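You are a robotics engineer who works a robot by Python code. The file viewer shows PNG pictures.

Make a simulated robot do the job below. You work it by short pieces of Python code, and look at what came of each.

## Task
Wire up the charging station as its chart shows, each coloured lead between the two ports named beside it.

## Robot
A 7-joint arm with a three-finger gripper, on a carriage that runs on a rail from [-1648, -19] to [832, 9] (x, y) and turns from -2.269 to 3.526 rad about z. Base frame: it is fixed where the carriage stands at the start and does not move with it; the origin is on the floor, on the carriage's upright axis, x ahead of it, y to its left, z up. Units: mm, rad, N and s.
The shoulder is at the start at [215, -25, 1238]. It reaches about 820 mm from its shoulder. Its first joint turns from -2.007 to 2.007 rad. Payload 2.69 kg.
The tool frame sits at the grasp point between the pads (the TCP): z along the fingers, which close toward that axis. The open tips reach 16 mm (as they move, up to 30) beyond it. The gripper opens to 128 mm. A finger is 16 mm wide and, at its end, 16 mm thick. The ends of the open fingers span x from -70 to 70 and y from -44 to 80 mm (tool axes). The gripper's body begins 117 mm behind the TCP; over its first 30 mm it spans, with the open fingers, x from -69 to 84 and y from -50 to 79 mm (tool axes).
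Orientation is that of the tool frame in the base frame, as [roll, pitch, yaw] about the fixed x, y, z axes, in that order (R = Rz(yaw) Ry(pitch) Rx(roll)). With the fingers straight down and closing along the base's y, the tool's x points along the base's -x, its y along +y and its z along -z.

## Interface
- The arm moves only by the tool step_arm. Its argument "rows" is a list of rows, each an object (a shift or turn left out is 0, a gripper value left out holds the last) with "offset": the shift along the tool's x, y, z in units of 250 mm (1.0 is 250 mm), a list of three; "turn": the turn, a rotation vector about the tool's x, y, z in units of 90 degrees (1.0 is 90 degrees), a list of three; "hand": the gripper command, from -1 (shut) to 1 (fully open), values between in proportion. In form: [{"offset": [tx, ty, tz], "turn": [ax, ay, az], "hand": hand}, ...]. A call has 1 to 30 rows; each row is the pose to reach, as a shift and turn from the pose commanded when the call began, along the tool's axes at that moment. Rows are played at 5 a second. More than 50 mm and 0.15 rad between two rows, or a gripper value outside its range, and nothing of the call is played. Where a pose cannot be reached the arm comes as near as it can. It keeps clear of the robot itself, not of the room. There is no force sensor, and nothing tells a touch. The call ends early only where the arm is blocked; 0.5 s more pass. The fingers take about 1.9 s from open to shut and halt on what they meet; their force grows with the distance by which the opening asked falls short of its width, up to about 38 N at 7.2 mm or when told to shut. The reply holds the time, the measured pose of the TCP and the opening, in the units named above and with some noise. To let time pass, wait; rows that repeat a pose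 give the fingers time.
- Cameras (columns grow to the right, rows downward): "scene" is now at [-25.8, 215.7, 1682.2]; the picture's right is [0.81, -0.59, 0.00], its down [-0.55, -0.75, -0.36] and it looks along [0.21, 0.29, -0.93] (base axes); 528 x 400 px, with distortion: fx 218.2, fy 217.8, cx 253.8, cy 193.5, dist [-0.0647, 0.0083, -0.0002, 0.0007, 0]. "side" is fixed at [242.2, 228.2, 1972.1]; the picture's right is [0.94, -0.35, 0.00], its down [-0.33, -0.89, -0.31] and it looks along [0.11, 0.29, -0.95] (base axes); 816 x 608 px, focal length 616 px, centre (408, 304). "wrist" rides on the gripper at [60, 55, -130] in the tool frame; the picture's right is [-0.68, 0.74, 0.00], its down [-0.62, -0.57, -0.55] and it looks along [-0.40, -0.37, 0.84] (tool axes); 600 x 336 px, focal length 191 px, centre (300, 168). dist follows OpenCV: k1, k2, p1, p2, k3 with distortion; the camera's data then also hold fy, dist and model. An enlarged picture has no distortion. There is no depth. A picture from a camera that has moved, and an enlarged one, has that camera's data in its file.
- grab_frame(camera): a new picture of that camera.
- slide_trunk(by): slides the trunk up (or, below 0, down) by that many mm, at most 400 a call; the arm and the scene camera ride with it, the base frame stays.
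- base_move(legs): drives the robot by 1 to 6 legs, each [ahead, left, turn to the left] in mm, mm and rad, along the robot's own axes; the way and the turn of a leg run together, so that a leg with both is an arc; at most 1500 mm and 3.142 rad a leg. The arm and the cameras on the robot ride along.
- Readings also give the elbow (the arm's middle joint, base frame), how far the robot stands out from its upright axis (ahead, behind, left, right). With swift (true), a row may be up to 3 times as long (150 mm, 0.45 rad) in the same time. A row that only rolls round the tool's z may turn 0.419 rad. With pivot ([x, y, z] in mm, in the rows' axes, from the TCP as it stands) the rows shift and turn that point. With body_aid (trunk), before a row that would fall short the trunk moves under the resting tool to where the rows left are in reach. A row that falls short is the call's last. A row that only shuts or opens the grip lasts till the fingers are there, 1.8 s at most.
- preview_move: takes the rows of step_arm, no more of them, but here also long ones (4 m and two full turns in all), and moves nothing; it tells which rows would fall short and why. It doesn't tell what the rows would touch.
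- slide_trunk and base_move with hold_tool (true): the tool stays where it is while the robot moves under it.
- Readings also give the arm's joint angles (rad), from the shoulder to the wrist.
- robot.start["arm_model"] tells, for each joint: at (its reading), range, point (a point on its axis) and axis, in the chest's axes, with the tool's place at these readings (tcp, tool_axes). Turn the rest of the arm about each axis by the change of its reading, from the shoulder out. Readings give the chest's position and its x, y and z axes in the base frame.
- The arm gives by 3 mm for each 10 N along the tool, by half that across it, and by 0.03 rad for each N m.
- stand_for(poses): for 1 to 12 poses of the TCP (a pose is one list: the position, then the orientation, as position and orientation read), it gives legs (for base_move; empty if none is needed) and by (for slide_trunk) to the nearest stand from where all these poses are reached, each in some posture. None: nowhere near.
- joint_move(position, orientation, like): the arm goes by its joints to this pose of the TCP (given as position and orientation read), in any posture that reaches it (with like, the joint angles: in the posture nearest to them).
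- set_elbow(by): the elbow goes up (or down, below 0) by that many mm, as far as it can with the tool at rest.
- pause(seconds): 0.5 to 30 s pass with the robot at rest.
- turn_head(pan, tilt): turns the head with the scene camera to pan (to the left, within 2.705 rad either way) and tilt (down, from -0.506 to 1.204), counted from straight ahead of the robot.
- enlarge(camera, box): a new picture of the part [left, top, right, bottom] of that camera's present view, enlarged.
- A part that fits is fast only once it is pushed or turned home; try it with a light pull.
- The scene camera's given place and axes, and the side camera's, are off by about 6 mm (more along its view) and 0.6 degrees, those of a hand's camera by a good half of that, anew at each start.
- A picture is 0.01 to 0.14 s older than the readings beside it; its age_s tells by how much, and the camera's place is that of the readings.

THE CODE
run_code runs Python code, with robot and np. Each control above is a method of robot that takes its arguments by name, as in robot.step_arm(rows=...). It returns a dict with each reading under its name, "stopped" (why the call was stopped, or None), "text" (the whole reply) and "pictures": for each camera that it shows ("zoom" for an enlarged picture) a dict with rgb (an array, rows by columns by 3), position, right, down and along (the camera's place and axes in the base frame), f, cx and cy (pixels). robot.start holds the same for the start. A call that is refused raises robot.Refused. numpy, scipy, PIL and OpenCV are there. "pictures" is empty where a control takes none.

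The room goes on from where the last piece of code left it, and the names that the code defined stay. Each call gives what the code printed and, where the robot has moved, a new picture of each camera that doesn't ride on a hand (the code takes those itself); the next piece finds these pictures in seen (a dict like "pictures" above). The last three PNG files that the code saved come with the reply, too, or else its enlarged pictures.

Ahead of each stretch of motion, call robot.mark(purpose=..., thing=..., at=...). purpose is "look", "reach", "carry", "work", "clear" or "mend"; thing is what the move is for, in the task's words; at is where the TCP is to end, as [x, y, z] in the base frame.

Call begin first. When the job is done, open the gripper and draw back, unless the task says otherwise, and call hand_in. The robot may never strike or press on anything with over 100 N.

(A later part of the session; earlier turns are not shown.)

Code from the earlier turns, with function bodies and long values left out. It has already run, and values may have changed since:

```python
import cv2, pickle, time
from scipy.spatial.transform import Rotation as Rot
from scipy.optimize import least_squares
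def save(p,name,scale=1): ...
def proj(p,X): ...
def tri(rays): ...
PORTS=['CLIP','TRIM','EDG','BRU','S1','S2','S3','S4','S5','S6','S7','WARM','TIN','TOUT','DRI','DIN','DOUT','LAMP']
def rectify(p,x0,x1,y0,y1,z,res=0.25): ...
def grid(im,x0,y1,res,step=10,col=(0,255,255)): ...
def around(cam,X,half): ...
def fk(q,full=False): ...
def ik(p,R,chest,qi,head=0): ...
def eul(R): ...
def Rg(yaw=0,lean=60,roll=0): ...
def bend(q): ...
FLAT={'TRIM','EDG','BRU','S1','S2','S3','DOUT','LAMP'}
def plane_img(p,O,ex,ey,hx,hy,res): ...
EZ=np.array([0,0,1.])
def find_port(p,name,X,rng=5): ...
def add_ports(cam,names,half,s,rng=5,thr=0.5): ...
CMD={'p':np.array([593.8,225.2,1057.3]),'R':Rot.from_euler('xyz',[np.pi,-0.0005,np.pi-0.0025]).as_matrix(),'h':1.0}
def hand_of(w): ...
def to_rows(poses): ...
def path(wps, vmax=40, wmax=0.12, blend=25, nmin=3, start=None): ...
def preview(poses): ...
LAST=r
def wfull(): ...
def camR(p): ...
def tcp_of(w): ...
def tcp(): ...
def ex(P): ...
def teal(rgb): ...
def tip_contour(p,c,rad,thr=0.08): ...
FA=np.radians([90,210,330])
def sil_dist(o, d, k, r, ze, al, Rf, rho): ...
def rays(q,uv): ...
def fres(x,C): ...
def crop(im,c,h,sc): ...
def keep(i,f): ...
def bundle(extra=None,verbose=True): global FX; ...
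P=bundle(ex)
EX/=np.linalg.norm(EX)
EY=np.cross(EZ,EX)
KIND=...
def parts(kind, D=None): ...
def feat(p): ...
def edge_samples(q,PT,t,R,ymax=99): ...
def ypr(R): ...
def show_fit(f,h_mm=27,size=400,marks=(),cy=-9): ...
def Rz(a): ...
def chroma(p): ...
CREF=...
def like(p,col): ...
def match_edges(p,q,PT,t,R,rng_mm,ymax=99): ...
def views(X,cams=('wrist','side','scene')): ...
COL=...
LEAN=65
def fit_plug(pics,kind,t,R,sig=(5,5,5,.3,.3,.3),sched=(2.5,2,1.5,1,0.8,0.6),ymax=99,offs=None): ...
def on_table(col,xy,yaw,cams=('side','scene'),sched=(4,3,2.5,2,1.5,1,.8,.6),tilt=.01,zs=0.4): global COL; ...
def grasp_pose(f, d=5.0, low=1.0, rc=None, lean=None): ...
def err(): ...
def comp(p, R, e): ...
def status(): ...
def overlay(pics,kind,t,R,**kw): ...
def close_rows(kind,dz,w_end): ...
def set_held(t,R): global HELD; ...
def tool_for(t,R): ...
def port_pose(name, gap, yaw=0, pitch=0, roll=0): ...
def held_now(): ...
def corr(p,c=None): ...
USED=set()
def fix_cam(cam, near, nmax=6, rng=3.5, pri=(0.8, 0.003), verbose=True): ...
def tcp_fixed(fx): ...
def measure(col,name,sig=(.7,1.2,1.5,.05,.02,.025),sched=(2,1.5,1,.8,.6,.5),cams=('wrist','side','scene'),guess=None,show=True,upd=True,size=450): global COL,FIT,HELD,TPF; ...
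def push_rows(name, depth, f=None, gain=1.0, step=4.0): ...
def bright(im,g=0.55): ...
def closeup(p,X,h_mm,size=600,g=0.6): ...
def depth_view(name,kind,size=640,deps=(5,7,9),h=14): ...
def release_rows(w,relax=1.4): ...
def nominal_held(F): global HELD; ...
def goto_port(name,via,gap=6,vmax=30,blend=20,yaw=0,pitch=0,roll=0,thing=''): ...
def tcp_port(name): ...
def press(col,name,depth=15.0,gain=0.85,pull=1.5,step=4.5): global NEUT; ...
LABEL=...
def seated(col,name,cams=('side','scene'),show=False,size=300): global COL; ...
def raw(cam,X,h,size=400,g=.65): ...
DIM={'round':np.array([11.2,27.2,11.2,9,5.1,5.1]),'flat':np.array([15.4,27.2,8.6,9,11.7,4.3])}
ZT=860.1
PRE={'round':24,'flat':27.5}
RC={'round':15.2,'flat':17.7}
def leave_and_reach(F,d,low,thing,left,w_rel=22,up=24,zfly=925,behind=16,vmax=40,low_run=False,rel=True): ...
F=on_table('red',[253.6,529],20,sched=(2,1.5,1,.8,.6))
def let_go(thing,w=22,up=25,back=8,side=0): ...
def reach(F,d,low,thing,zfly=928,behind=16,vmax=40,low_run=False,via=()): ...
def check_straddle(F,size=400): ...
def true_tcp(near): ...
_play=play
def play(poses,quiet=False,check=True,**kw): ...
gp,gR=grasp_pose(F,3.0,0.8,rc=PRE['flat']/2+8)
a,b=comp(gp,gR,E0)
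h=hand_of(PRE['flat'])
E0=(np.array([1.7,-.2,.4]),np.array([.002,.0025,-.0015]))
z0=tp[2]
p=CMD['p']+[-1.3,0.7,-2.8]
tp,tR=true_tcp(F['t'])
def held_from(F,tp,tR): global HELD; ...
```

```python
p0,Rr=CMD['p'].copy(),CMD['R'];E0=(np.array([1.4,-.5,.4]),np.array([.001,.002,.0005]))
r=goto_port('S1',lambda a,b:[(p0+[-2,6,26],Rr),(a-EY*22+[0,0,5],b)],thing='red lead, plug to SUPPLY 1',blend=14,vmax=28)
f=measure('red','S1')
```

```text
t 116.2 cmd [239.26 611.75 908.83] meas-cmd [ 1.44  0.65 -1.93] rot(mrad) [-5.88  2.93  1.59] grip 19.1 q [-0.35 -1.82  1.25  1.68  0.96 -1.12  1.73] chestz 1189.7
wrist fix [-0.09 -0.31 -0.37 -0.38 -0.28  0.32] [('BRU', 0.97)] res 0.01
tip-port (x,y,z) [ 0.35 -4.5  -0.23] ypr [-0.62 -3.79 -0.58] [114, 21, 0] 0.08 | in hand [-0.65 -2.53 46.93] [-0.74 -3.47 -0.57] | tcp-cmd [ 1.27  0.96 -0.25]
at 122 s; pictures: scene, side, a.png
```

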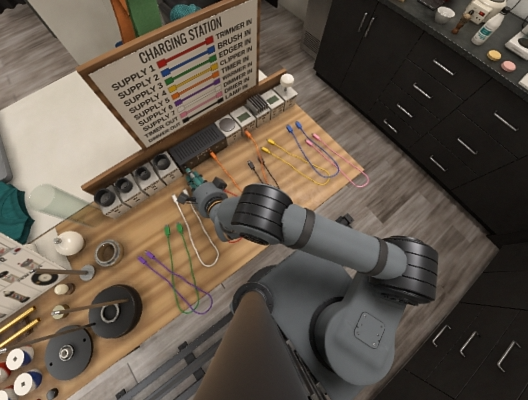

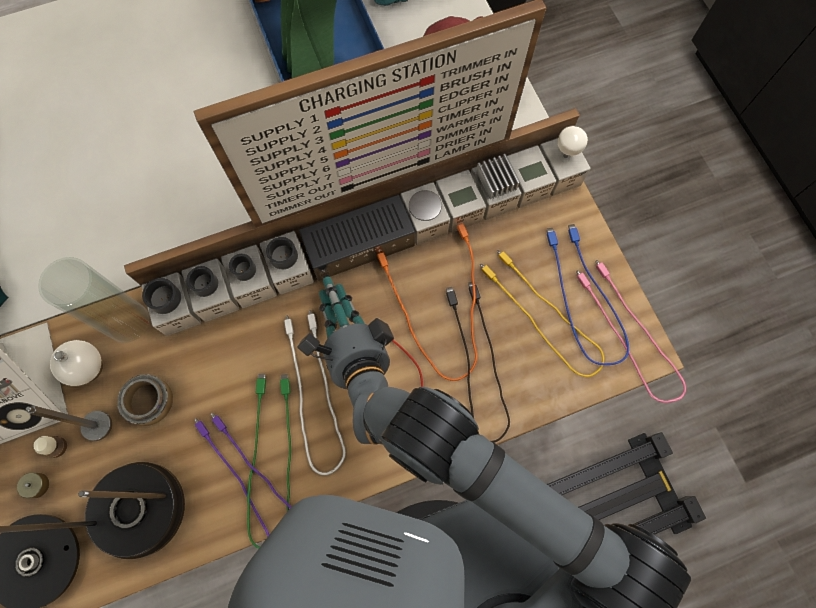

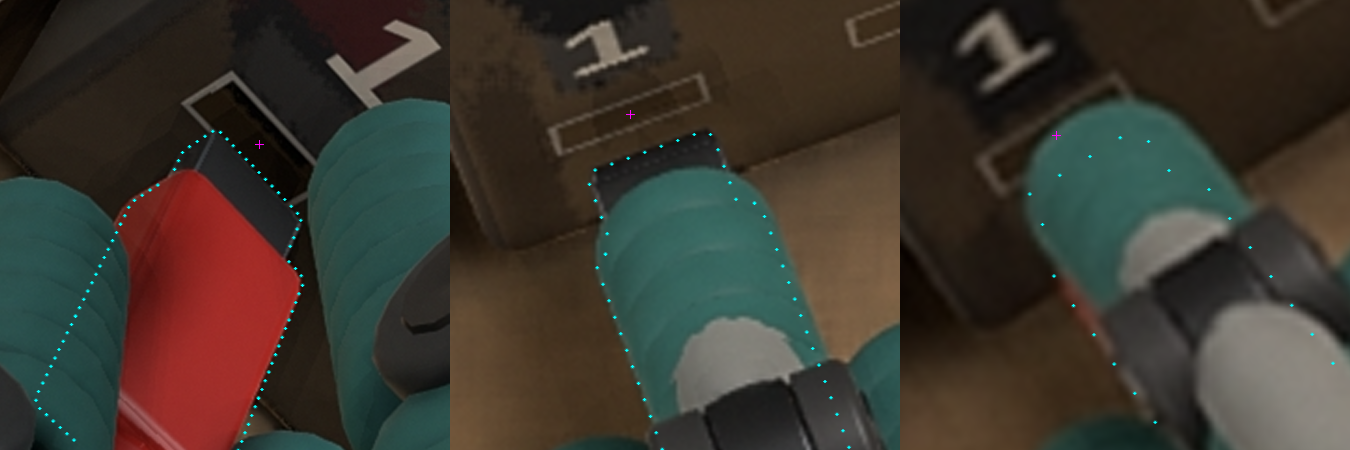

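```python
def find_port(p,name,X,rng=5,occ=None):
    res=0.1;im=plane_img(p,X,EX,EZ,10+rng,6+rng,res);g=im.astype(np.float32).mean(2)
    a,b=np.meshgrid(np.arange(-100,101)*res,np.arange(-60,61)*res)
    d=np.maximum(abs(a)-6.9,abs(b)-3.0) if name in FLAT else np.hypot(a,b)-3.45
    t=np.exp(-(d/0.45)**2) if name[0]=='S' else -1/(1+np.exp(np.clip((d+0.15)/0.25,-30,30)))
    m=(d<1.8);k=int(round(rng/res))
    o=feat(p)[1].copy()
    if occ is not None:
        for V in occ: cv2.fillConvexPoly(o,cv2.convexHull(proj(corr(p),V).astype(np.int32)),1)
    o=plane_img(dict(p,rgb=o*255),X,EX,EZ,10+rng,6+rng,res)>100
    o=cv2.dilate(o.astype(np.uint8),cv2.getStructuringElement(cv2.MORPH_ELLIPSE,(21,21)))[k:k+121,k:k+201]>0
    m=m&~o;ring=abs(d)<0.3;frac=(m&ring).sum()/ring.sum()
    if frac<0.3 or (name in FLAT and (m&ring&(abs(a)>6.5)&(abs(b)<2.5)).sum()<60): return np.zeros(2),0.,im,(0,0)
    sc=cv2.matchTemplate(g,t.astype(np.float32),cv2.TM_CCOEFF_NORMED,mask=m.astype(np.float32));sc[~np.isfinite(sc)]=0
    j,i=np.unravel_index(sc.argmax(),sc.shape);dx=i*res-rng;dz=rng-j*res
    return proj(corr(p),np.asarray(X)+dx*EX+dz*EZ),float(sc.max()),im,(dx,dz)
HOLD=None
def fix_cam(cam,near,nmax=6,rng=3.0,pri=(0.8,0.003),verbose=True):
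    b=robot.grab_frame(camera=cam)['pictures'][cam];b['cam']=cam;q=corr(b);got=[];occ=None
    if HOLD: t,R=held_now();occ=[V@R.T+t for V in parts(HOLD)[:2]]
    for n in sorted(PORTS,key=lambda n:abs(P[n][0]-near[0])):
        if n in USED or abs(P[n][0]-near[0])>330: continue
        u=proj(q,P[n]);H,W_=b['rgb'].shape[:2]
        if (P[n]-q['position'])@q['along']<20 or not(8<u[0]<W_-8 and 8<u[1]<H-8): continue
        p=around(cam,P[n],{'wrist':50,'side':68,'scene':44}[cam]);uv,sc,vis,d=find_port(p,n,P[n],rng,occ)
        if sc>(0.68 if n[0]=='S' else 0.9) and max(abs(d[0]),abs(d[1]))<rng-0.15: got.append((p,n,uv,sc))
        if len(got)>=nmax: break
    cen=tcp()[0] if cam=='wrist' else np.array(near)
    def res(x):
        r=[]
        for p,n,uv,sc in got:
            q=corr(dict(p,fix=(cen,x*[1,1,1,1e-3,1e-3,1e-3])));r+=list((proj(q,P[n])-uv)/(q['f']/((P[n]-q['position'])@q['along']))/0.12)
        return np.r_[r,x[:3]/pri[0],x[3:]*1e-3/pri[1]]
    s=least_squares(res,np.zeros(6),loss='soft_l1',f_scale=2)
    if verbose: print(cam,'fix',s.x,[(g[1],round(g[3],2)) for g in got],'res',np.round(np.abs(s.fun[:-6]).max()*0.12,2) if got else None)
    return (cen,s.x*[1,1,1,1e-3,1e-3,1e-3]),got
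HOLD='flat'
f=measure('red','S1')
```

```text
wrist fix [-0.01 -0.63 -0.29 -0.42  0.99 -0.81] [('S1', 0.86), ('BRU', 0.98)] res 0.05
tip-port (x,y,z) [ 0.48 -4.48 -0.43] ypr [-0.41 -4.1  -0.7 ] [111, 21, 0] 0.07 | in hand [-0.72 -2.68 47.39] [-0.46 -3.79 -0.77] | tcp-cmd [ 1.35  0.64 -0.07]
at 131 s; pictures: a.png
```

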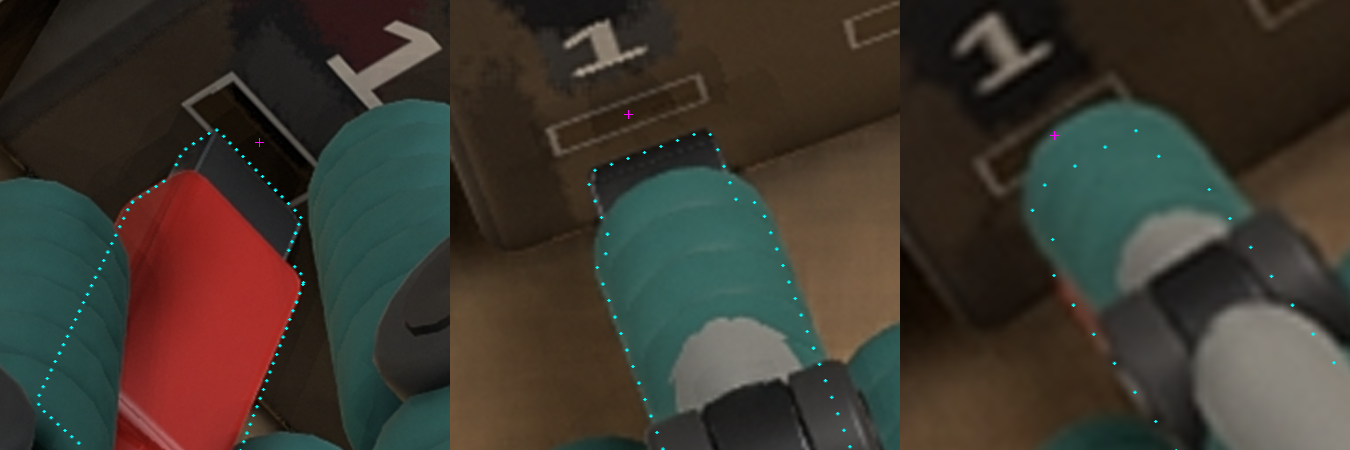

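```python
def feed_rows(name,depth,gain=0.9,rgain=0.75,step=4.5,yaw=0,pitch=0,roll=0,first=1.0):
    # turn the plug about its tip to the wanted lie and line it up in the first row, then feed it along the port's axis
    f=FIT;tip=f['t']+f['R']@[0,9,0];d=P[name]-tip;gap=d@EY;lat=(d-EY*gap)*gain
    Rw=port_pose(name,0,yaw,pitch,roll)[1];rv=Rot.from_matrix(Rw@f['R'].T).as_rotvec()*rgain
    if f['kind']=='round' and roll==0: rv=rv-EY*(rv@EY)
    D=Rot.from_rotvec(rv).as_matrix();p1=CMD['p']+(D-np.eye(3))@(TPF[0]-tip)+lat;R1=D@CMD['R']
    s0=max(0,gap-2.5);L=gap+depth;n=max(1,int(np.ceil((L-s0)/step)))
    return [(p1+EY*s,R1,CMD['h']) for s in np.linspace(s0,L,n+1)]
def hand_depth(name):
    fx,_=fix_cam('wrist',P[name],verbose=False);tp,tR=tcp_fixed(fx);d=tp+tR@(HELD[0]+HELD[1]@[0,9,0])-P[name]
    give=(CMD['p']+FREE-tp);print('   tip by hand pose',np.array([d@EX,d@EY,d[2]]),'give',give);return d@EY,give@EY,tp
FREE=TPF[0]-CMD['p']
pp=feed_rows('S1',7.0)
robot.mark(purpose='work',thing='red lead, press plug home in SUPPLY 1',at=(pp[-1][0]+EY*2).tolist())
play(pp);USED.add('S1');hand_depth('S1');save(np.hstack(depth_view('S1','flat',500,deps=(3,6,9),h=16)),'a.png')
```

```text
t 132.0 cmd [239.19 622.05 906.46] meas-cmd [ 1.11 -2.65  0.04] rot(mrad) [-7.68  4.02 -0.5 ] grip 19.1 q [-0.34 -1.83  1.3   1.63  0.96 -1.18  1.77] chestz 1190.5
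   tip by hand pose [-0.01  2.96  0.6 ] give [ 0.15  4.01 -0.71]
tcp-port [ -0.4  -48.88  21.2 ] tcp-cmd [ 1.2  -3.39  0.6 ]
at 138 s; pictures: scene, side, a.png
```

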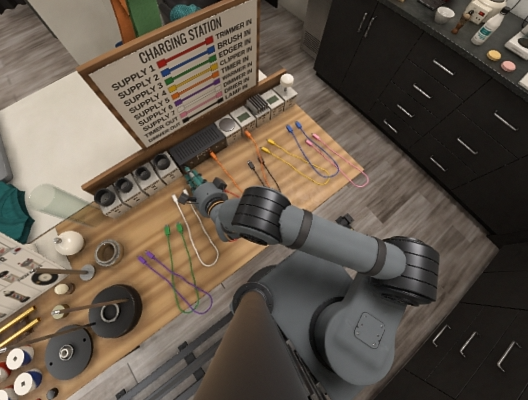

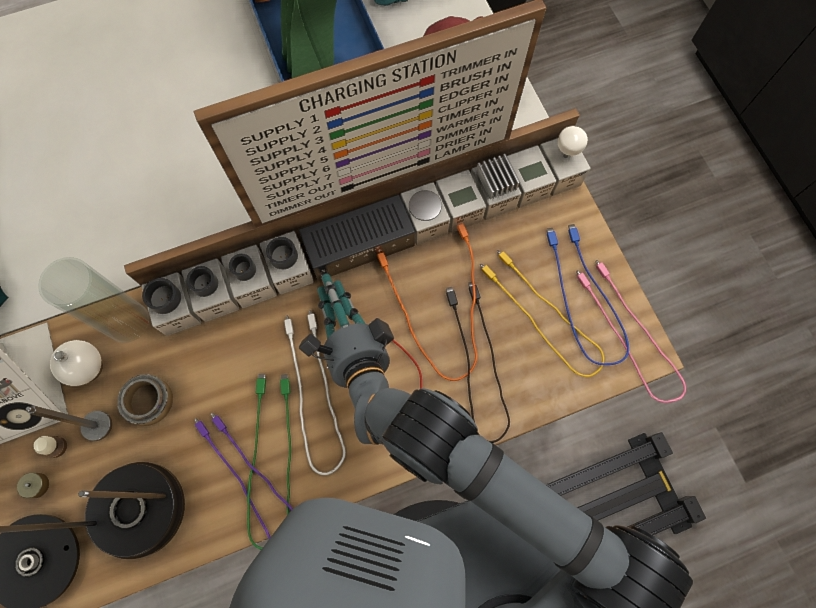

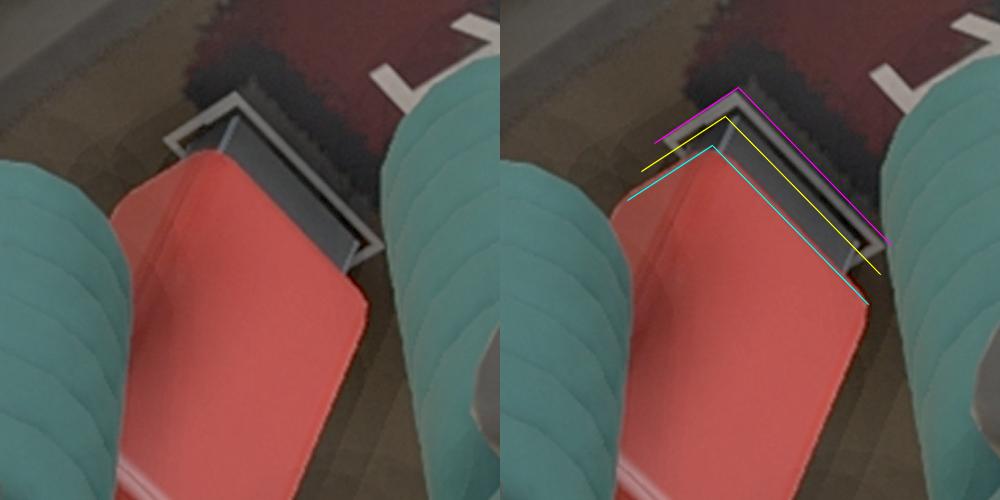

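```python
def pull_check(col,name,pull=1.5):
    global NEUT
    kind=KIND[col];dep,give,t1=hand_depth(name);A_=depth_view(name,kind,400,h=16)[1]
    if dep<8.0: save(A_,'a.png');print('NOT HOME');return False
    p0=CMD['p'].copy();NEUT=p0-EY*give
    robot.mark(purpose='work',thing='%s lead, light pull at %s'%(col,LABEL[name]),at=(NEUT-EY*pull).tolist())
    play([(p0-EY*(give+pull)*s,CMD['R'],CMD['h']) for s in (.55,1)],quiet=True);B_=depth_view(name,kind,400,h=16)[1];d2,g2,t2=hand_depth(name)
    print('hand followed the pull by %.2f of %.1f'%(dep-d2,pull));save(np.hstack([A_,B_]),'a.png');return True
p0=CMD['p'].copy();play([(p0+EY*s,CMD['R'],CMD['h']) for s in (4,8.5)])
pull_check('red','S1')
```

```text
t 141.1 cmd [239.11 630.55 906.46] meas-cmd [ 0.79 -5.95 -0.36] rot(mrad) [-12.62  -0.05  -0.48] grip 19.1 q [-0.37 -1.78  1.29  1.64  0.95 -1.17  1.76] chestz 1187.9
   tip by hand pose [0.15 8.61 0.15] give [ 0.06  6.7  -0.65]
tcp-port [ -0.34 -43.05  21.18] tcp-cmd [ 1.29 -6.06  0.58]
tcp-port [ -0.1  -43.18  20.45] tcp-cmd [ 1.45  2.01 -0.15]
   tip by hand pose [0.16 8.63 0.19] give [-0.11 -1.26 -0.05]
hand followed the pull by -0.02 of 1.5
at 155 s; pictures: scene, side, a.png
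```

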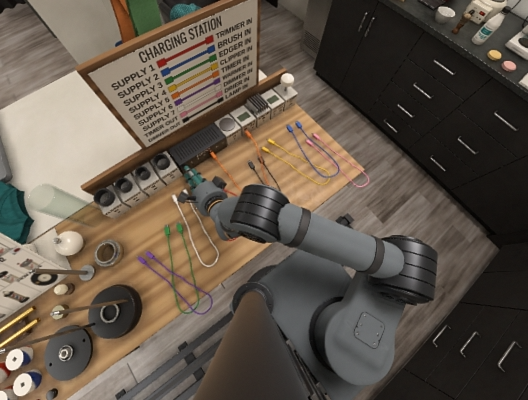

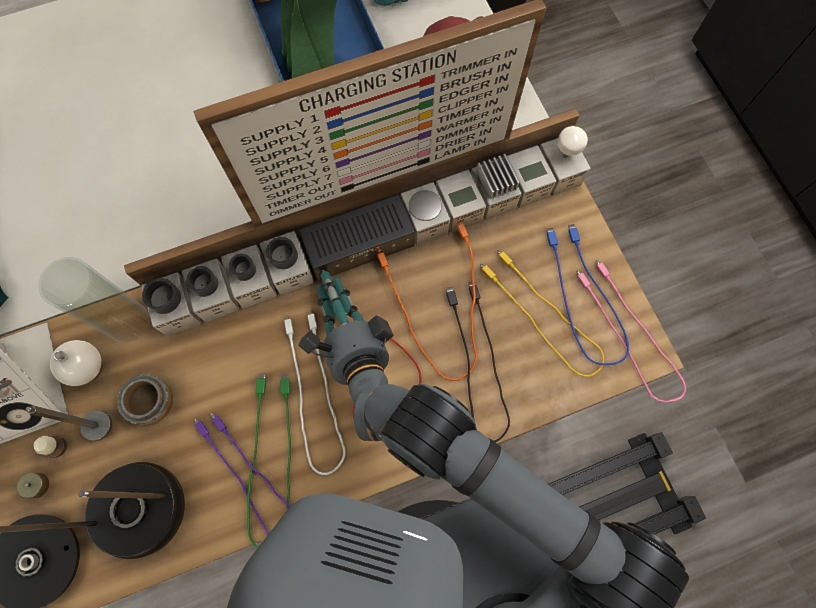

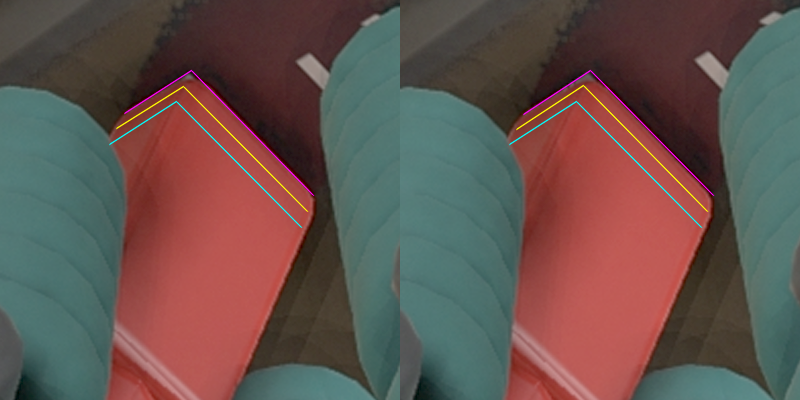

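```python
let_go('red lead, plug in SUPPLY 1',w=26,up=26,back=12);HOLD=None
def look_at(X,z=865,half=(90,70),res=0.3):
    out=[]
    for cam,hh in (('side',85),('scene',44)):
        p=around(cam,np.r_[X,z],hh);out.append(grid(rectify(p,X[0]-half[0],X[0]+half[0],X[1]-half[1],X[1]+half[1],z,res),X[0]-half[0],X[1]+half[1],res,20))
    return np.hstack(out)
save(look_at([290,530]),'a.png');save(wfull(),'b.png',1.5)
```

```text
at 156 s; pictures: scene, side, a.png, b.png
```

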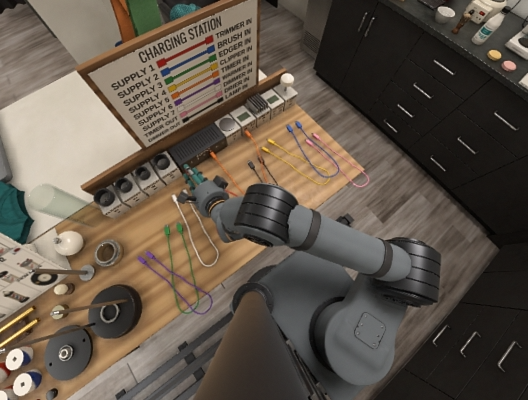

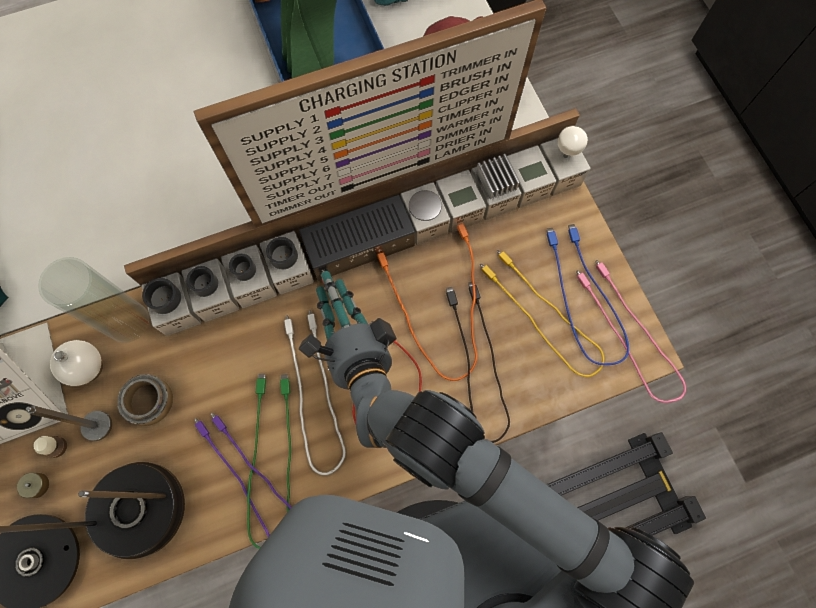

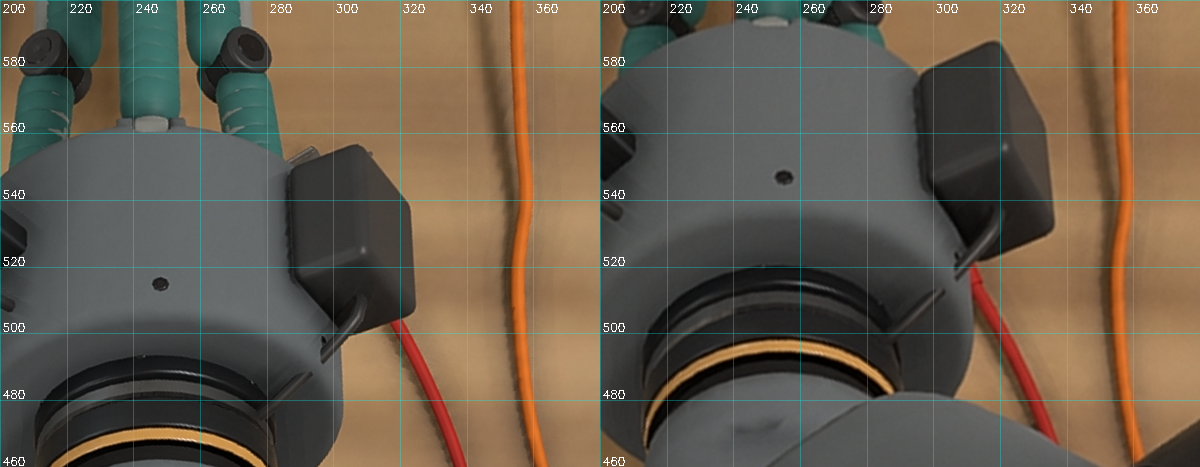

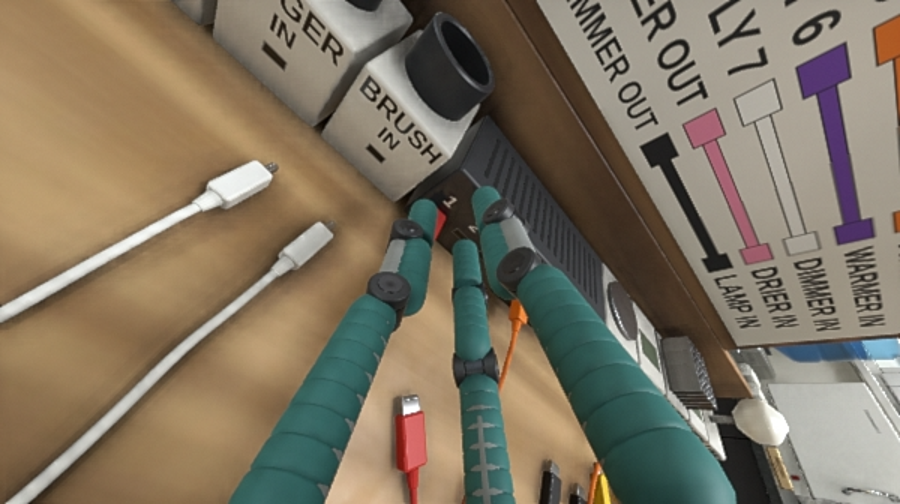

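```python
def coarse(p,col,xy,rad=30,yaws=range(-90,91,3)):
    k=KIND[col];W_,L,H=DIM[k][:3];res=0.5;half=rad+45;O=np.r_[xy,ZT+H*0.6];q=dict(p)
    def pl(I): return plane_img(dict(p,rgb=I),O,np.array([1.,0,0]),np.array([0,1.,0]),half,half,res)
    c=chroma(p);d=np.linalg.norm(c-np.array(CREF[col],np.float32),axis=2);I=like(p,col)*(d<0.13)*(1-feat(p)[1])
    I=pl(I.astype(np.float32));It=pl((like(p,'tip')*(np.linalg.norm(c-1/3,axis=2)<.06)).astype(np.float32))
    a,b=np.meshgrid(np.arange(-90,91)*res,np.arange(90,-91,-1)*res);best=(-9,)
    for yw in yaws:
        c_,s_=np.cos(np.radians(yw)),np.sin(np.radians(yw));x=c_*a+s_*b;y=-s_*a+c_*b
        T=((abs(x)<W_/2)&(y<0)&(y>-L))*1.+((abs(x)<2.7)&(y<=-L)&(y>-L-10))*1.5-((abs(x)>W_/2+2.5)&(abs(x)<W_/2+6)&(y<3)&(y>-L-3))*.5-((abs(x)>5)&(abs(x)<W_/2+3)&(y<-L-3)&(y>-L-9))*1.
        if col not in('black',): T=T-((abs(x)<W_/2+2)&(y>3)&(y<9))*1.
        Tt=((abs(x)<DIM[k][4]/2)&(y>1)&(y<9))*.7
        sc=cv2.matchTemplate(I,T.astype(np.float32),cv2.TM_CCORR)+cv2.matchTemplate(It,Tt.astype(np.float32),cv2.TM_CCORR)
        j,i=np.unravel_index(sc.argmax(),sc.shape);v=sc.max()/(W_*L/res**2)
        if v>best[0]: best=(v,np.array([xy[0]-rad+i*res,xy[1]+rad-j*res]),yw)
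    return best
def locate(col,xy,cams=('side','scene'),rad=20,yaws=range(-90,91,3),wide=None,**kw):
    global COL;COL=col;k=KIND[col];X=np.r_[xy,ZT+DIM[k][2]/2]
    fx={c:fix_cam(c,X,nmax=4,pri=(0.8,0.003) if c=='wrist' else (1.5,0.0005),verbose=False)[0] for c in cams}
    p=around(cams[0],X-[0,10,0],wide or {'wrist':110,'side':68,'scene':44}[cams[0]]);p['fix']=fx[cams[0]];v,c,yw=coarse(p,col,xy,rad,yaws);X[:2]=c
    vv=views(X+Rz(yw)@[0,-9,0],cams)
    for p in vv: p['fix']=fx[p['cam']]
    f=fit_plug(vv,k,X,Rz(yw),sig=(3,3,kw.get('zs',.2),kw.get('tilt',.01),kw.get('tilt',.01),.15),sched=(2.5,2,1.5,1,.8,.6))
    print(col,'coarse',round(v,2),c,yw,'fit',f['t'],ypr(f['R']),f['n'],round(f['err'],2));f['col']=col;return f
F=locate('red',[295,545],cams=('wrist',));save(show_fit(F,30,400),'a.png')
```

```text
red coarse 0.72 [291.5 543.5] 33 fit [293.5  545.48 864.78] [30.32 -0.92 -0.87] [296] 0.19
at 156 s; pictures: a.png
```

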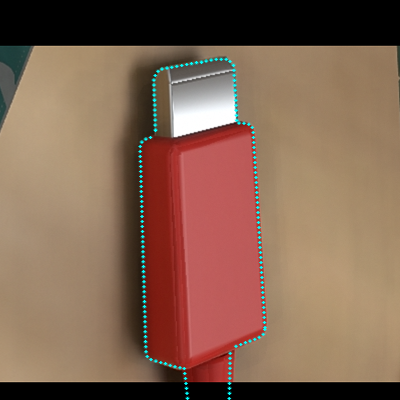

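```python
def ztouch(rc): return ZT+0.453*rc+19.2
def grasp_pose(f,d=5.0,low=1.0,rc=None,lean=None):
    k=f['kind'];yaw=ypr(f['R'])[0];psi=f.get('psi',0);R=Rg(yaw+psi,LEAN)
    if psi==0: p=f['t']+f['R']@[0,-DIM[k][1]+d,0]-R@[0,-RC[k]/2,22]
    else:  # one finger on the body's rear corner, d mm from its end; the other further along the far side
        sg=np.sign(psi);a=np.radians(abs(psi));W_=DIM[k][0]/2;g=(2*W_+1.8+(d-1.8)*np.sin(a))/np.cos(a)-2
        p=f['t']+f['R']@[-sg*(W_-.2),-DIM[k][1]+.3,0]+Rz(yaw+psi)@[sg*g/2,d-23.2,0]
    p[2]=ztouch(rc or RC[k])+low
    return p,R
F['psi']=22;PRE['flat']=29
r=reach(F,3.3,1.5,'red lead, second plug',zfly=930,behind=8)
def rel_check(F,d,show=True,cams=('wrist','side','scene')):
    # where the lying plug is, relative to the hand as it really stands; gives the shift that is still wanted
    global COL;COL=F['col'];fx={c:fix_cam(c,F['t'],nmax=5,pri=(0.8,0.003) if c=='wrist' else (1.5,0.0005),verbose=False)[0] for c in cams}
    tp,tR=tcp_fixed(fx['wrist']);vv=views(F['t']+F['R']@[0,-12,0],cams)
    for p in vv: p['fix']=fx[p['cam']]
    f=fit_plug(vv[:1],F['kind'],F['t'],F['R'],sig=(1.5,1.5,.05,.004,.004,.02),sched=(2,1.5,1,.7,.5));f['psi']=F.get('psi',0);f['col']=F['col']
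    gp,gR=grasp_pose(f,d,0,rc=LAST['grip_width']/2+8);dd=gp-tp
    print('plug',f['t'],'moved',f['t']-F['t'],round(ypr(f['R'])[0],1),f['n'],round(f['err'],2),'| shift wanted',dd,'hand yaw err',round(ypr(gR@tR.T)[0],1),'| tcp-cmd',tp-CMD['p'])
    if show: save(overlay(vv,F['kind'],f['t'],f['R'],h_mm=30,size=400,cy=-14),'a.png')
    return f,dd,(tp,tR)
F2,dd,_=rel_check(F,3.3)
```

```text
t 159.0 cmd [320.2  513.6  890.59] meas-cmd [ 2.3  -0.7  -0.29] rot(mrad) [-1.91  3.14  2.91] grip 29.2 q [-0.13 -1.26  1.28  1.76 -0.79 -1.29  2.03] chestz 1187.9
plug [294.01 545.23 864.8 ] moved [ 0.51 -0.25  0.02] 31.6 [164] 0.06 | shift wanted [ 0.24  0.52 -0.45] hand yaw err 1.1 | tcp-cmd [ 2.35 -0.66 -0.61]
at 159 s; pictures: scene, side, a.png
```

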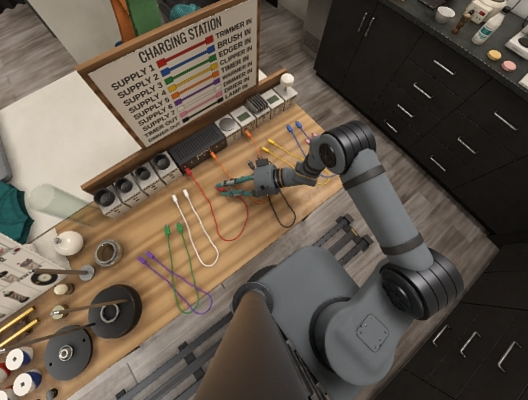

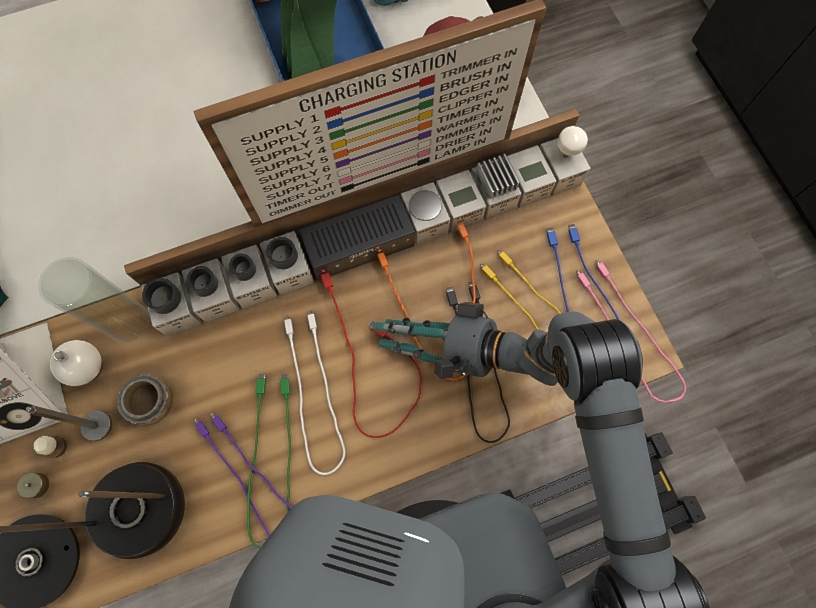

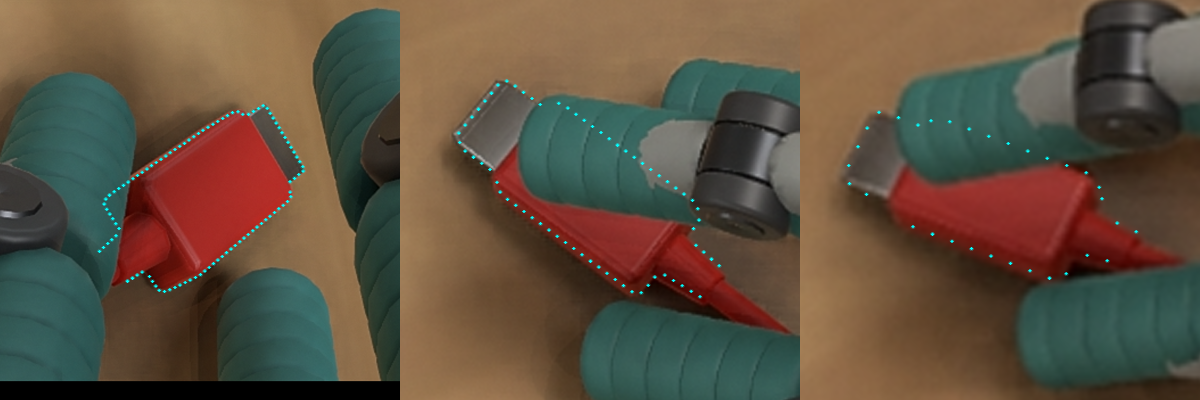

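```python
def settle_close(dd,kind,rc_end,w_end,extra=0.2):
    p,R=CMD['p'],CMD['R'];rise=0.453*(LAST['grip_width']/2+8-rc_end)+extra
    a=p+dd-[0,0,rise*0.4];b=p+dd-[0,0,rise]
    return play([(a,R,CMD['h']),(b,R,hand_of(w_end))])
r=settle_close(dd,'flat',18.8,13)
def inhand(F,cams=('wrist','side','scene'),sig=(1.5,1.5,.7,.05,.03,.2)):
    global COL,HELD,HOLD;COL=F['col'];fx={c:fix_cam(c,F['t'],nmax=5,pri=(0.8,0.003) if c=='wrist' else (1.5,0.0005),verbose=False)[0] for c in cams}
    tp,tR=tcp_fixed(fx['wrist']);vv=views(F['t']+F['R']@[0,-12,0],cams)
    for p in vv: p['fix']=fx[p['cam']]
    f=fit_plug(vv,F['kind'],F['t'],F['R'],sig=sig,sched=(3,2,1.5,1,.7,.5));HELD=(tR.T@(f['t']-tp),tR.T@f['R']);HOLD=F['kind']
    print('plug',f['t'],ypr(f['R']),f['n'],round(f['err'],2),'in hand',HELD[0],ypr(Rg(0,LEAN)@HELD[1]),'grip',LAST['grip_width'])
    rc=LAST['grip_width']/2+8
    for k,nm in((2,'left'),(1,'right')): print('  ',nm,'finger end centre from rear face centre',f['R'].T@(tp+tR@[rc*np.cos(FA[k]),rc*np.sin(FA[k]),29.3]-f['t'])+[0,27.2,0])
    save(show_fit(f,30,400,cy=-14),'a.png');return f
f=inhand(F2)
```

```text
t 160.0 cmd [320.44 514.12 888.23] meas-cmd [ 1.66  0.68 -0.13] rot(mrad) [-1.91  3.14  2.91] grip 20.0 q [-0.13 -1.25  1.29  1.76 -0.79 -1.29  2.03] chestz 1187.8
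plug [291.66 546.77 864.44] [37.22 -0.14  1.98] [108, 78, 34] 0.18 in hand [-7.33 -2.5  50.8 ] [-15.1   -0.21   1.84] grip 20.0
   left finger end centre from rear face centre [-16.42  -0.25   2.57]
   right finger end centre from rear face centre [13.66  7.88  3.56]
at 166 s; pictures: scene, side, a.png
```

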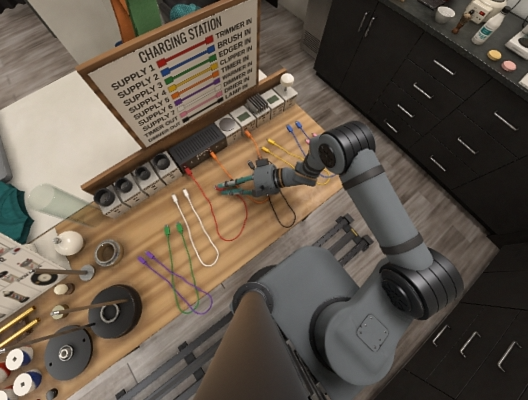

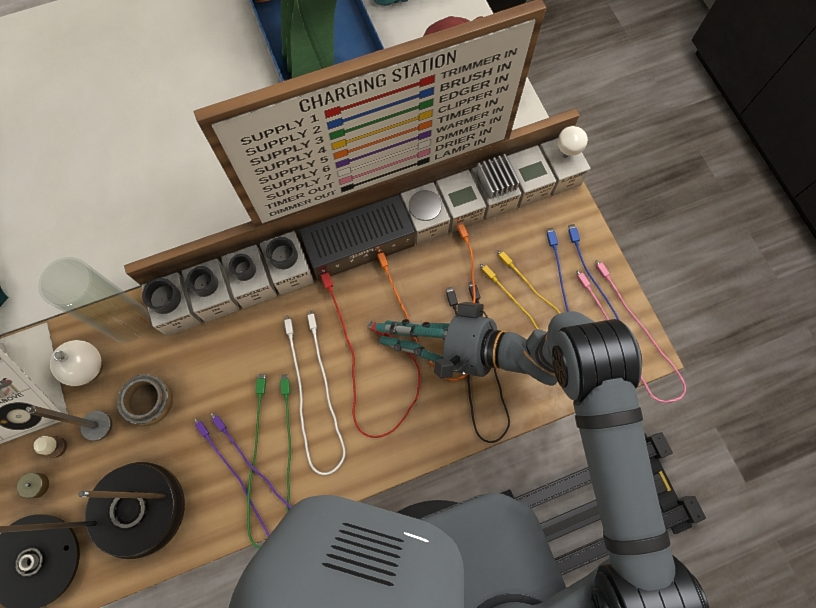

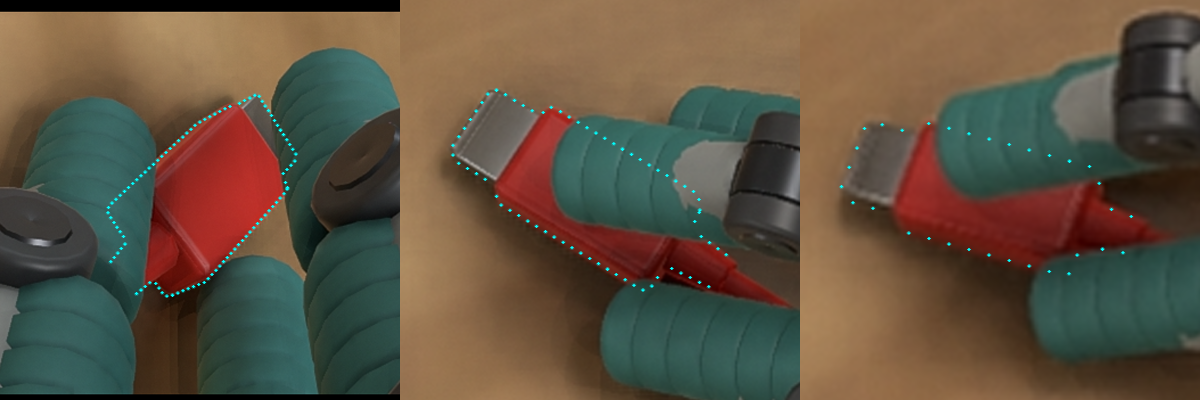

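```python
E0=(np.array([1.5,.2,.1]),np.array([0.,.002,.001]))
p0,Rr=CMD['p'].copy(),CMD['R']
r=goto_port('TRIM',lambda a,b:[(p0+[-4,8,42],Rr),(np.array([150,575,940.]),Rg(25,LEAN)),(a-EY*20+[4,0,12],b)],thing='red lead, plug to TRIMMER IN',blend=22,vmax=36,gap=7)
f=measure('red','TRIM',sig=(1.5,1.5,1.5,.05,.03,.08))
```

```text
t 169.4 cmd [ 37.33 603.97 909.47] meas-cmd [ 2.67 -1.77  0.13] rot(mrad) [-7.39  2.    1.11] grip 19.6 q [-0.72 -1.75  1.29  1.47  1.07 -0.97  1.49] chestz 1187.8
wrist fix [ 1.25  0.15 -0.12 -0.05 -0.49 -1.04] [('CLIP', 0.97)] res 0.02
tip-port (x,y,z) [-0.41 -7.43  1.49] ypr [ 1.9   0.11 -0.43] [90, 49, 10] 0.1 | in hand [-6.82 -1.89 51.57] [-13.19   0.27   1.65] | tcp-cmd [ 2.02 -0.89  1.63]
at 175 s; pictures: scene, side, a.png
```

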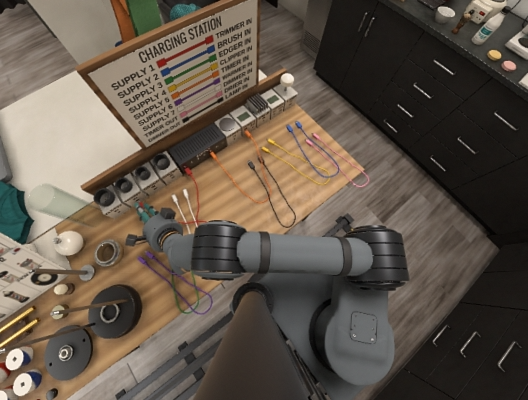

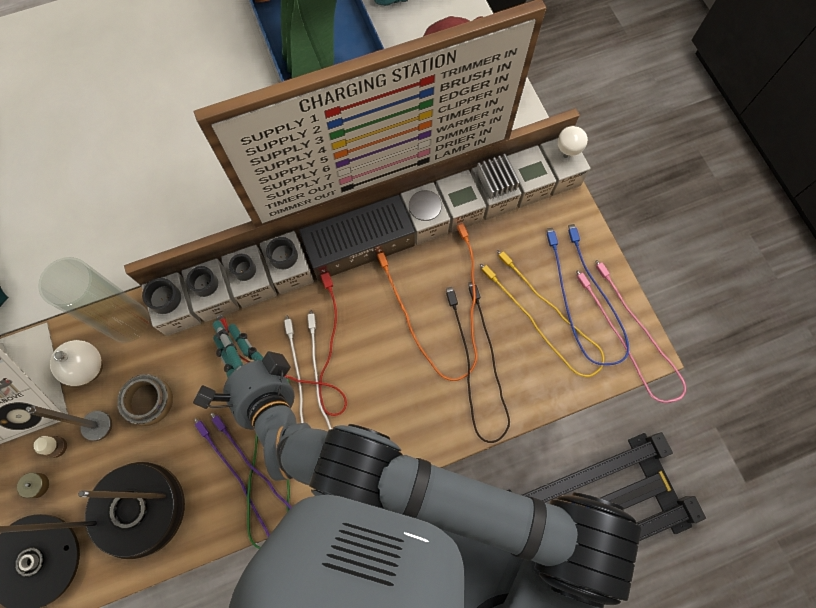

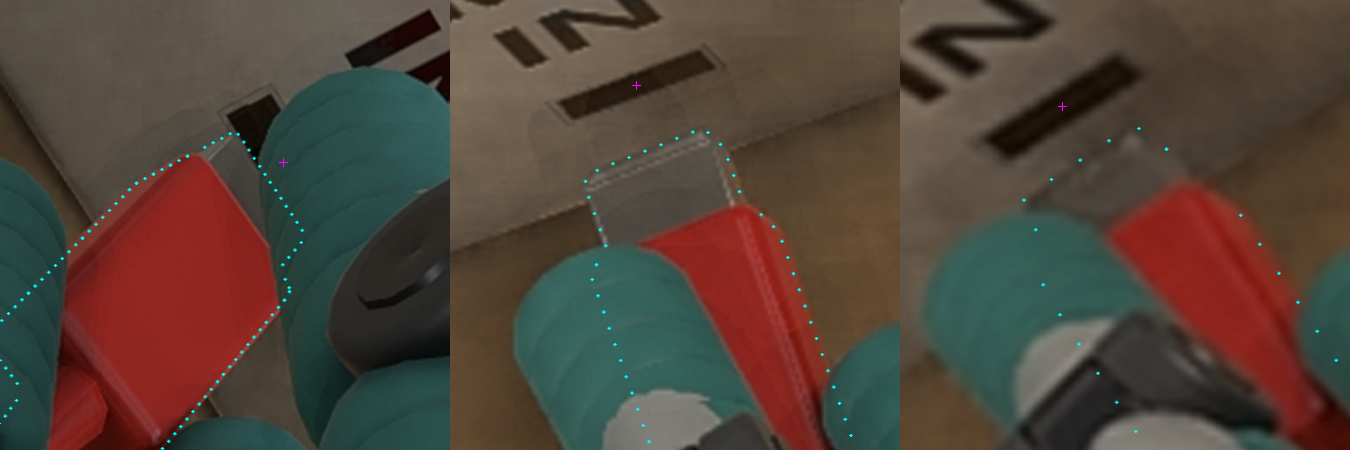

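```python
def port_outline(name):
    if name in FLAT: return np.array([P[name]+EX*a*7.2+EZ*b*3.3 for a,b in((-1,-1),(-1,1),(1,1),(1,-1))])
    a=np.linspace(0,6.29,30);return P[name]+3.75*(np.outer(np.cos(a),EX)+np.outer(np.sin(a),EZ))
def wrist_close(f,name,size=600,h=11):
    p=f['pics'][0];im,m=closeup(p,f['t']+f['R']@[0,10,0],h,size,.7)
    cv2.polylines(im,[(m(port_outline(name))*4).astype(np.int32)],True,(0,255,0),1,cv2.LINE_AA,2)
    V=f['PT'][1]@f['R'].T+f['t'];cv2.polylines(im,[cv2.convexHull((m(V)*4).astype(np.int32))],True,(0,255,255),1,cv2.LINE_AA,2)
    return im
save(wrist_close(f,'TRIM'),'a.png');print(LAST['grip_width'])
```

```text
19.6
at 175 s; pictures: a.png
```

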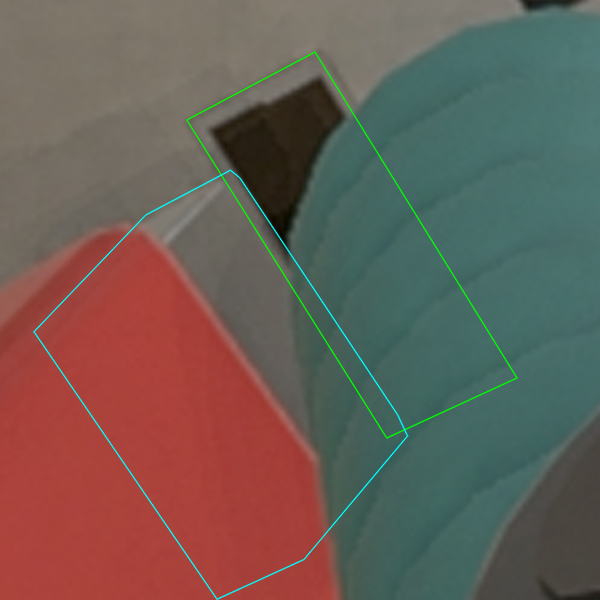

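```python
def press(col,name,depth=15.3,pull=1.5,**kw):
    global FREE
    FREE=TPF[0]-CMD['p'];pp=feed_rows(name,depth,**kw)
    robot.mark(purpose='work',thing='%s lead, press plug home in %s'%(col,LABEL[name]),at=(pp[-1][0]+FREE-EY*(depth-8.7)).tolist())
    play(pp);USED.add(name);return pull_check(col,name,pull)
press('red','TRIM',gain=0.8)
```

```text
t 176.4 cmd [ 36.21 626.62 908.34] meas-cmd [ 1.29 -6.72  1.86] rot(mrad) [-14.76   3.62  -2.2 ] grip 19.6 q [-0.77 -1.68  1.31  1.41  1.09 -0.93  1.44] chestz 1188.4
   tip by hand pose [-0.07  9.2  -0.69] give [-0.06  5.9   0.53]
tcp-port [  3.4  -45.77  23.58] tcp-cmd [ 1.99 -6.8   1.11]
tcp-port [  3.35 -45.35  22.68] tcp-cmd [1.86 1.02 0.21]
   tip by hand pose [-0.17  9.89 -0.97] give [ 0.16 -1.96  1.34]
hand followed the pull by -0.69 of 1.5
at 186 s; pictures: scene, side, a.png
```

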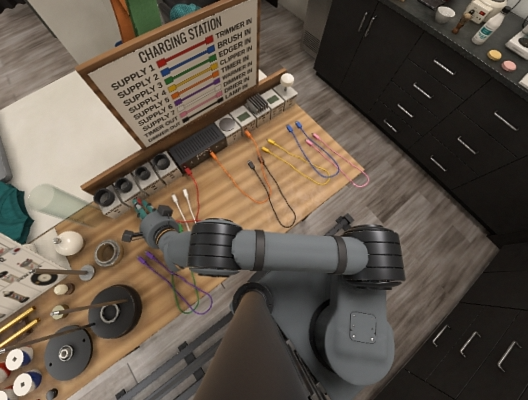

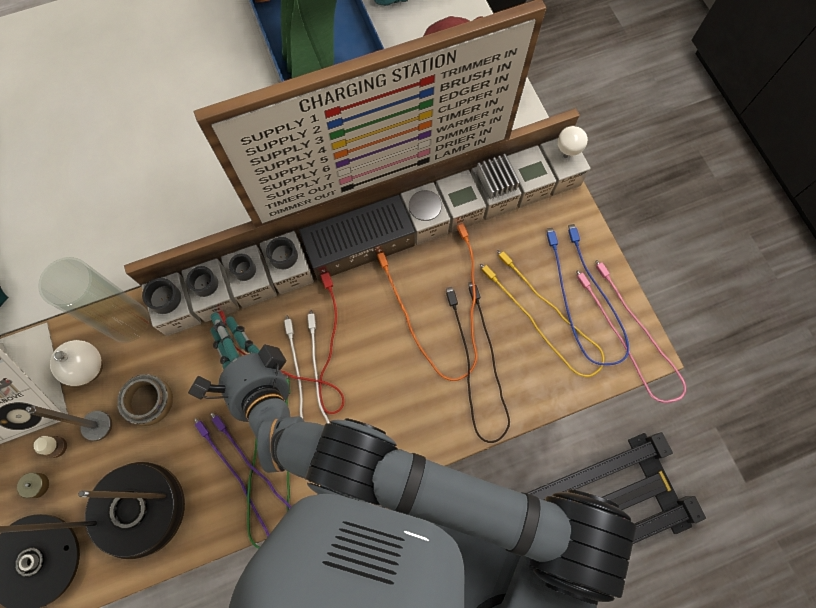

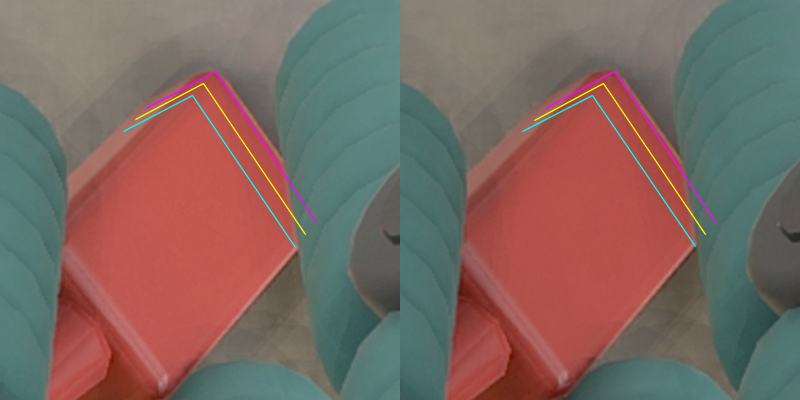

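```python
let_go('red lead, plug in TRIMMER IN',w=27,up=26,back=12);HOLD=None
F=locate('white',[190,608],yaws=range(-40,41,3));A_=show_fit(F,30,300)
save(np.hstack([A_,seated('red','S1')]),'b.png')
E0=(np.array([1.5,0.2,.1]),np.array([0.,.002,.001]))
r=reach(F,4.5,1.5,'white lead, first plug',zfly=930);F2,dd,_=rel_check(F,4.5)
```

```text
white coarse 1.38 [191. 607.] -13 fit [191.07 607.52 865.71] [-14.3   -0.1   -1.08] [117, 54] 0.27
red S1 front face - port [ 0.03 -0.96  0.  ] ypr [0.28 0.04 8.11] [90, 42] 0.24
t 191.8 cmd [179.83 569.12 889.76] meas-cmd [ 0.97 -1.42 -1.06] rot(mrad) [-2.07  1.49  6.95] grip 24.1 q [-0.71 -1.81  1.32  1.61  1.65 -1.25  1.68] chestz 1189.5
plug [191.49 608.1  865.72] moved [0.42 0.58 0.01] -12.8 [129] 0.12 | shift wanted [ 1.57  2.43 -0.7 ] hand yaw err 1.2 | tcp-cmd [ 1.35 -1.9  -0.68]
at 192 s; pictures: scene, side, b.png, a.png
```

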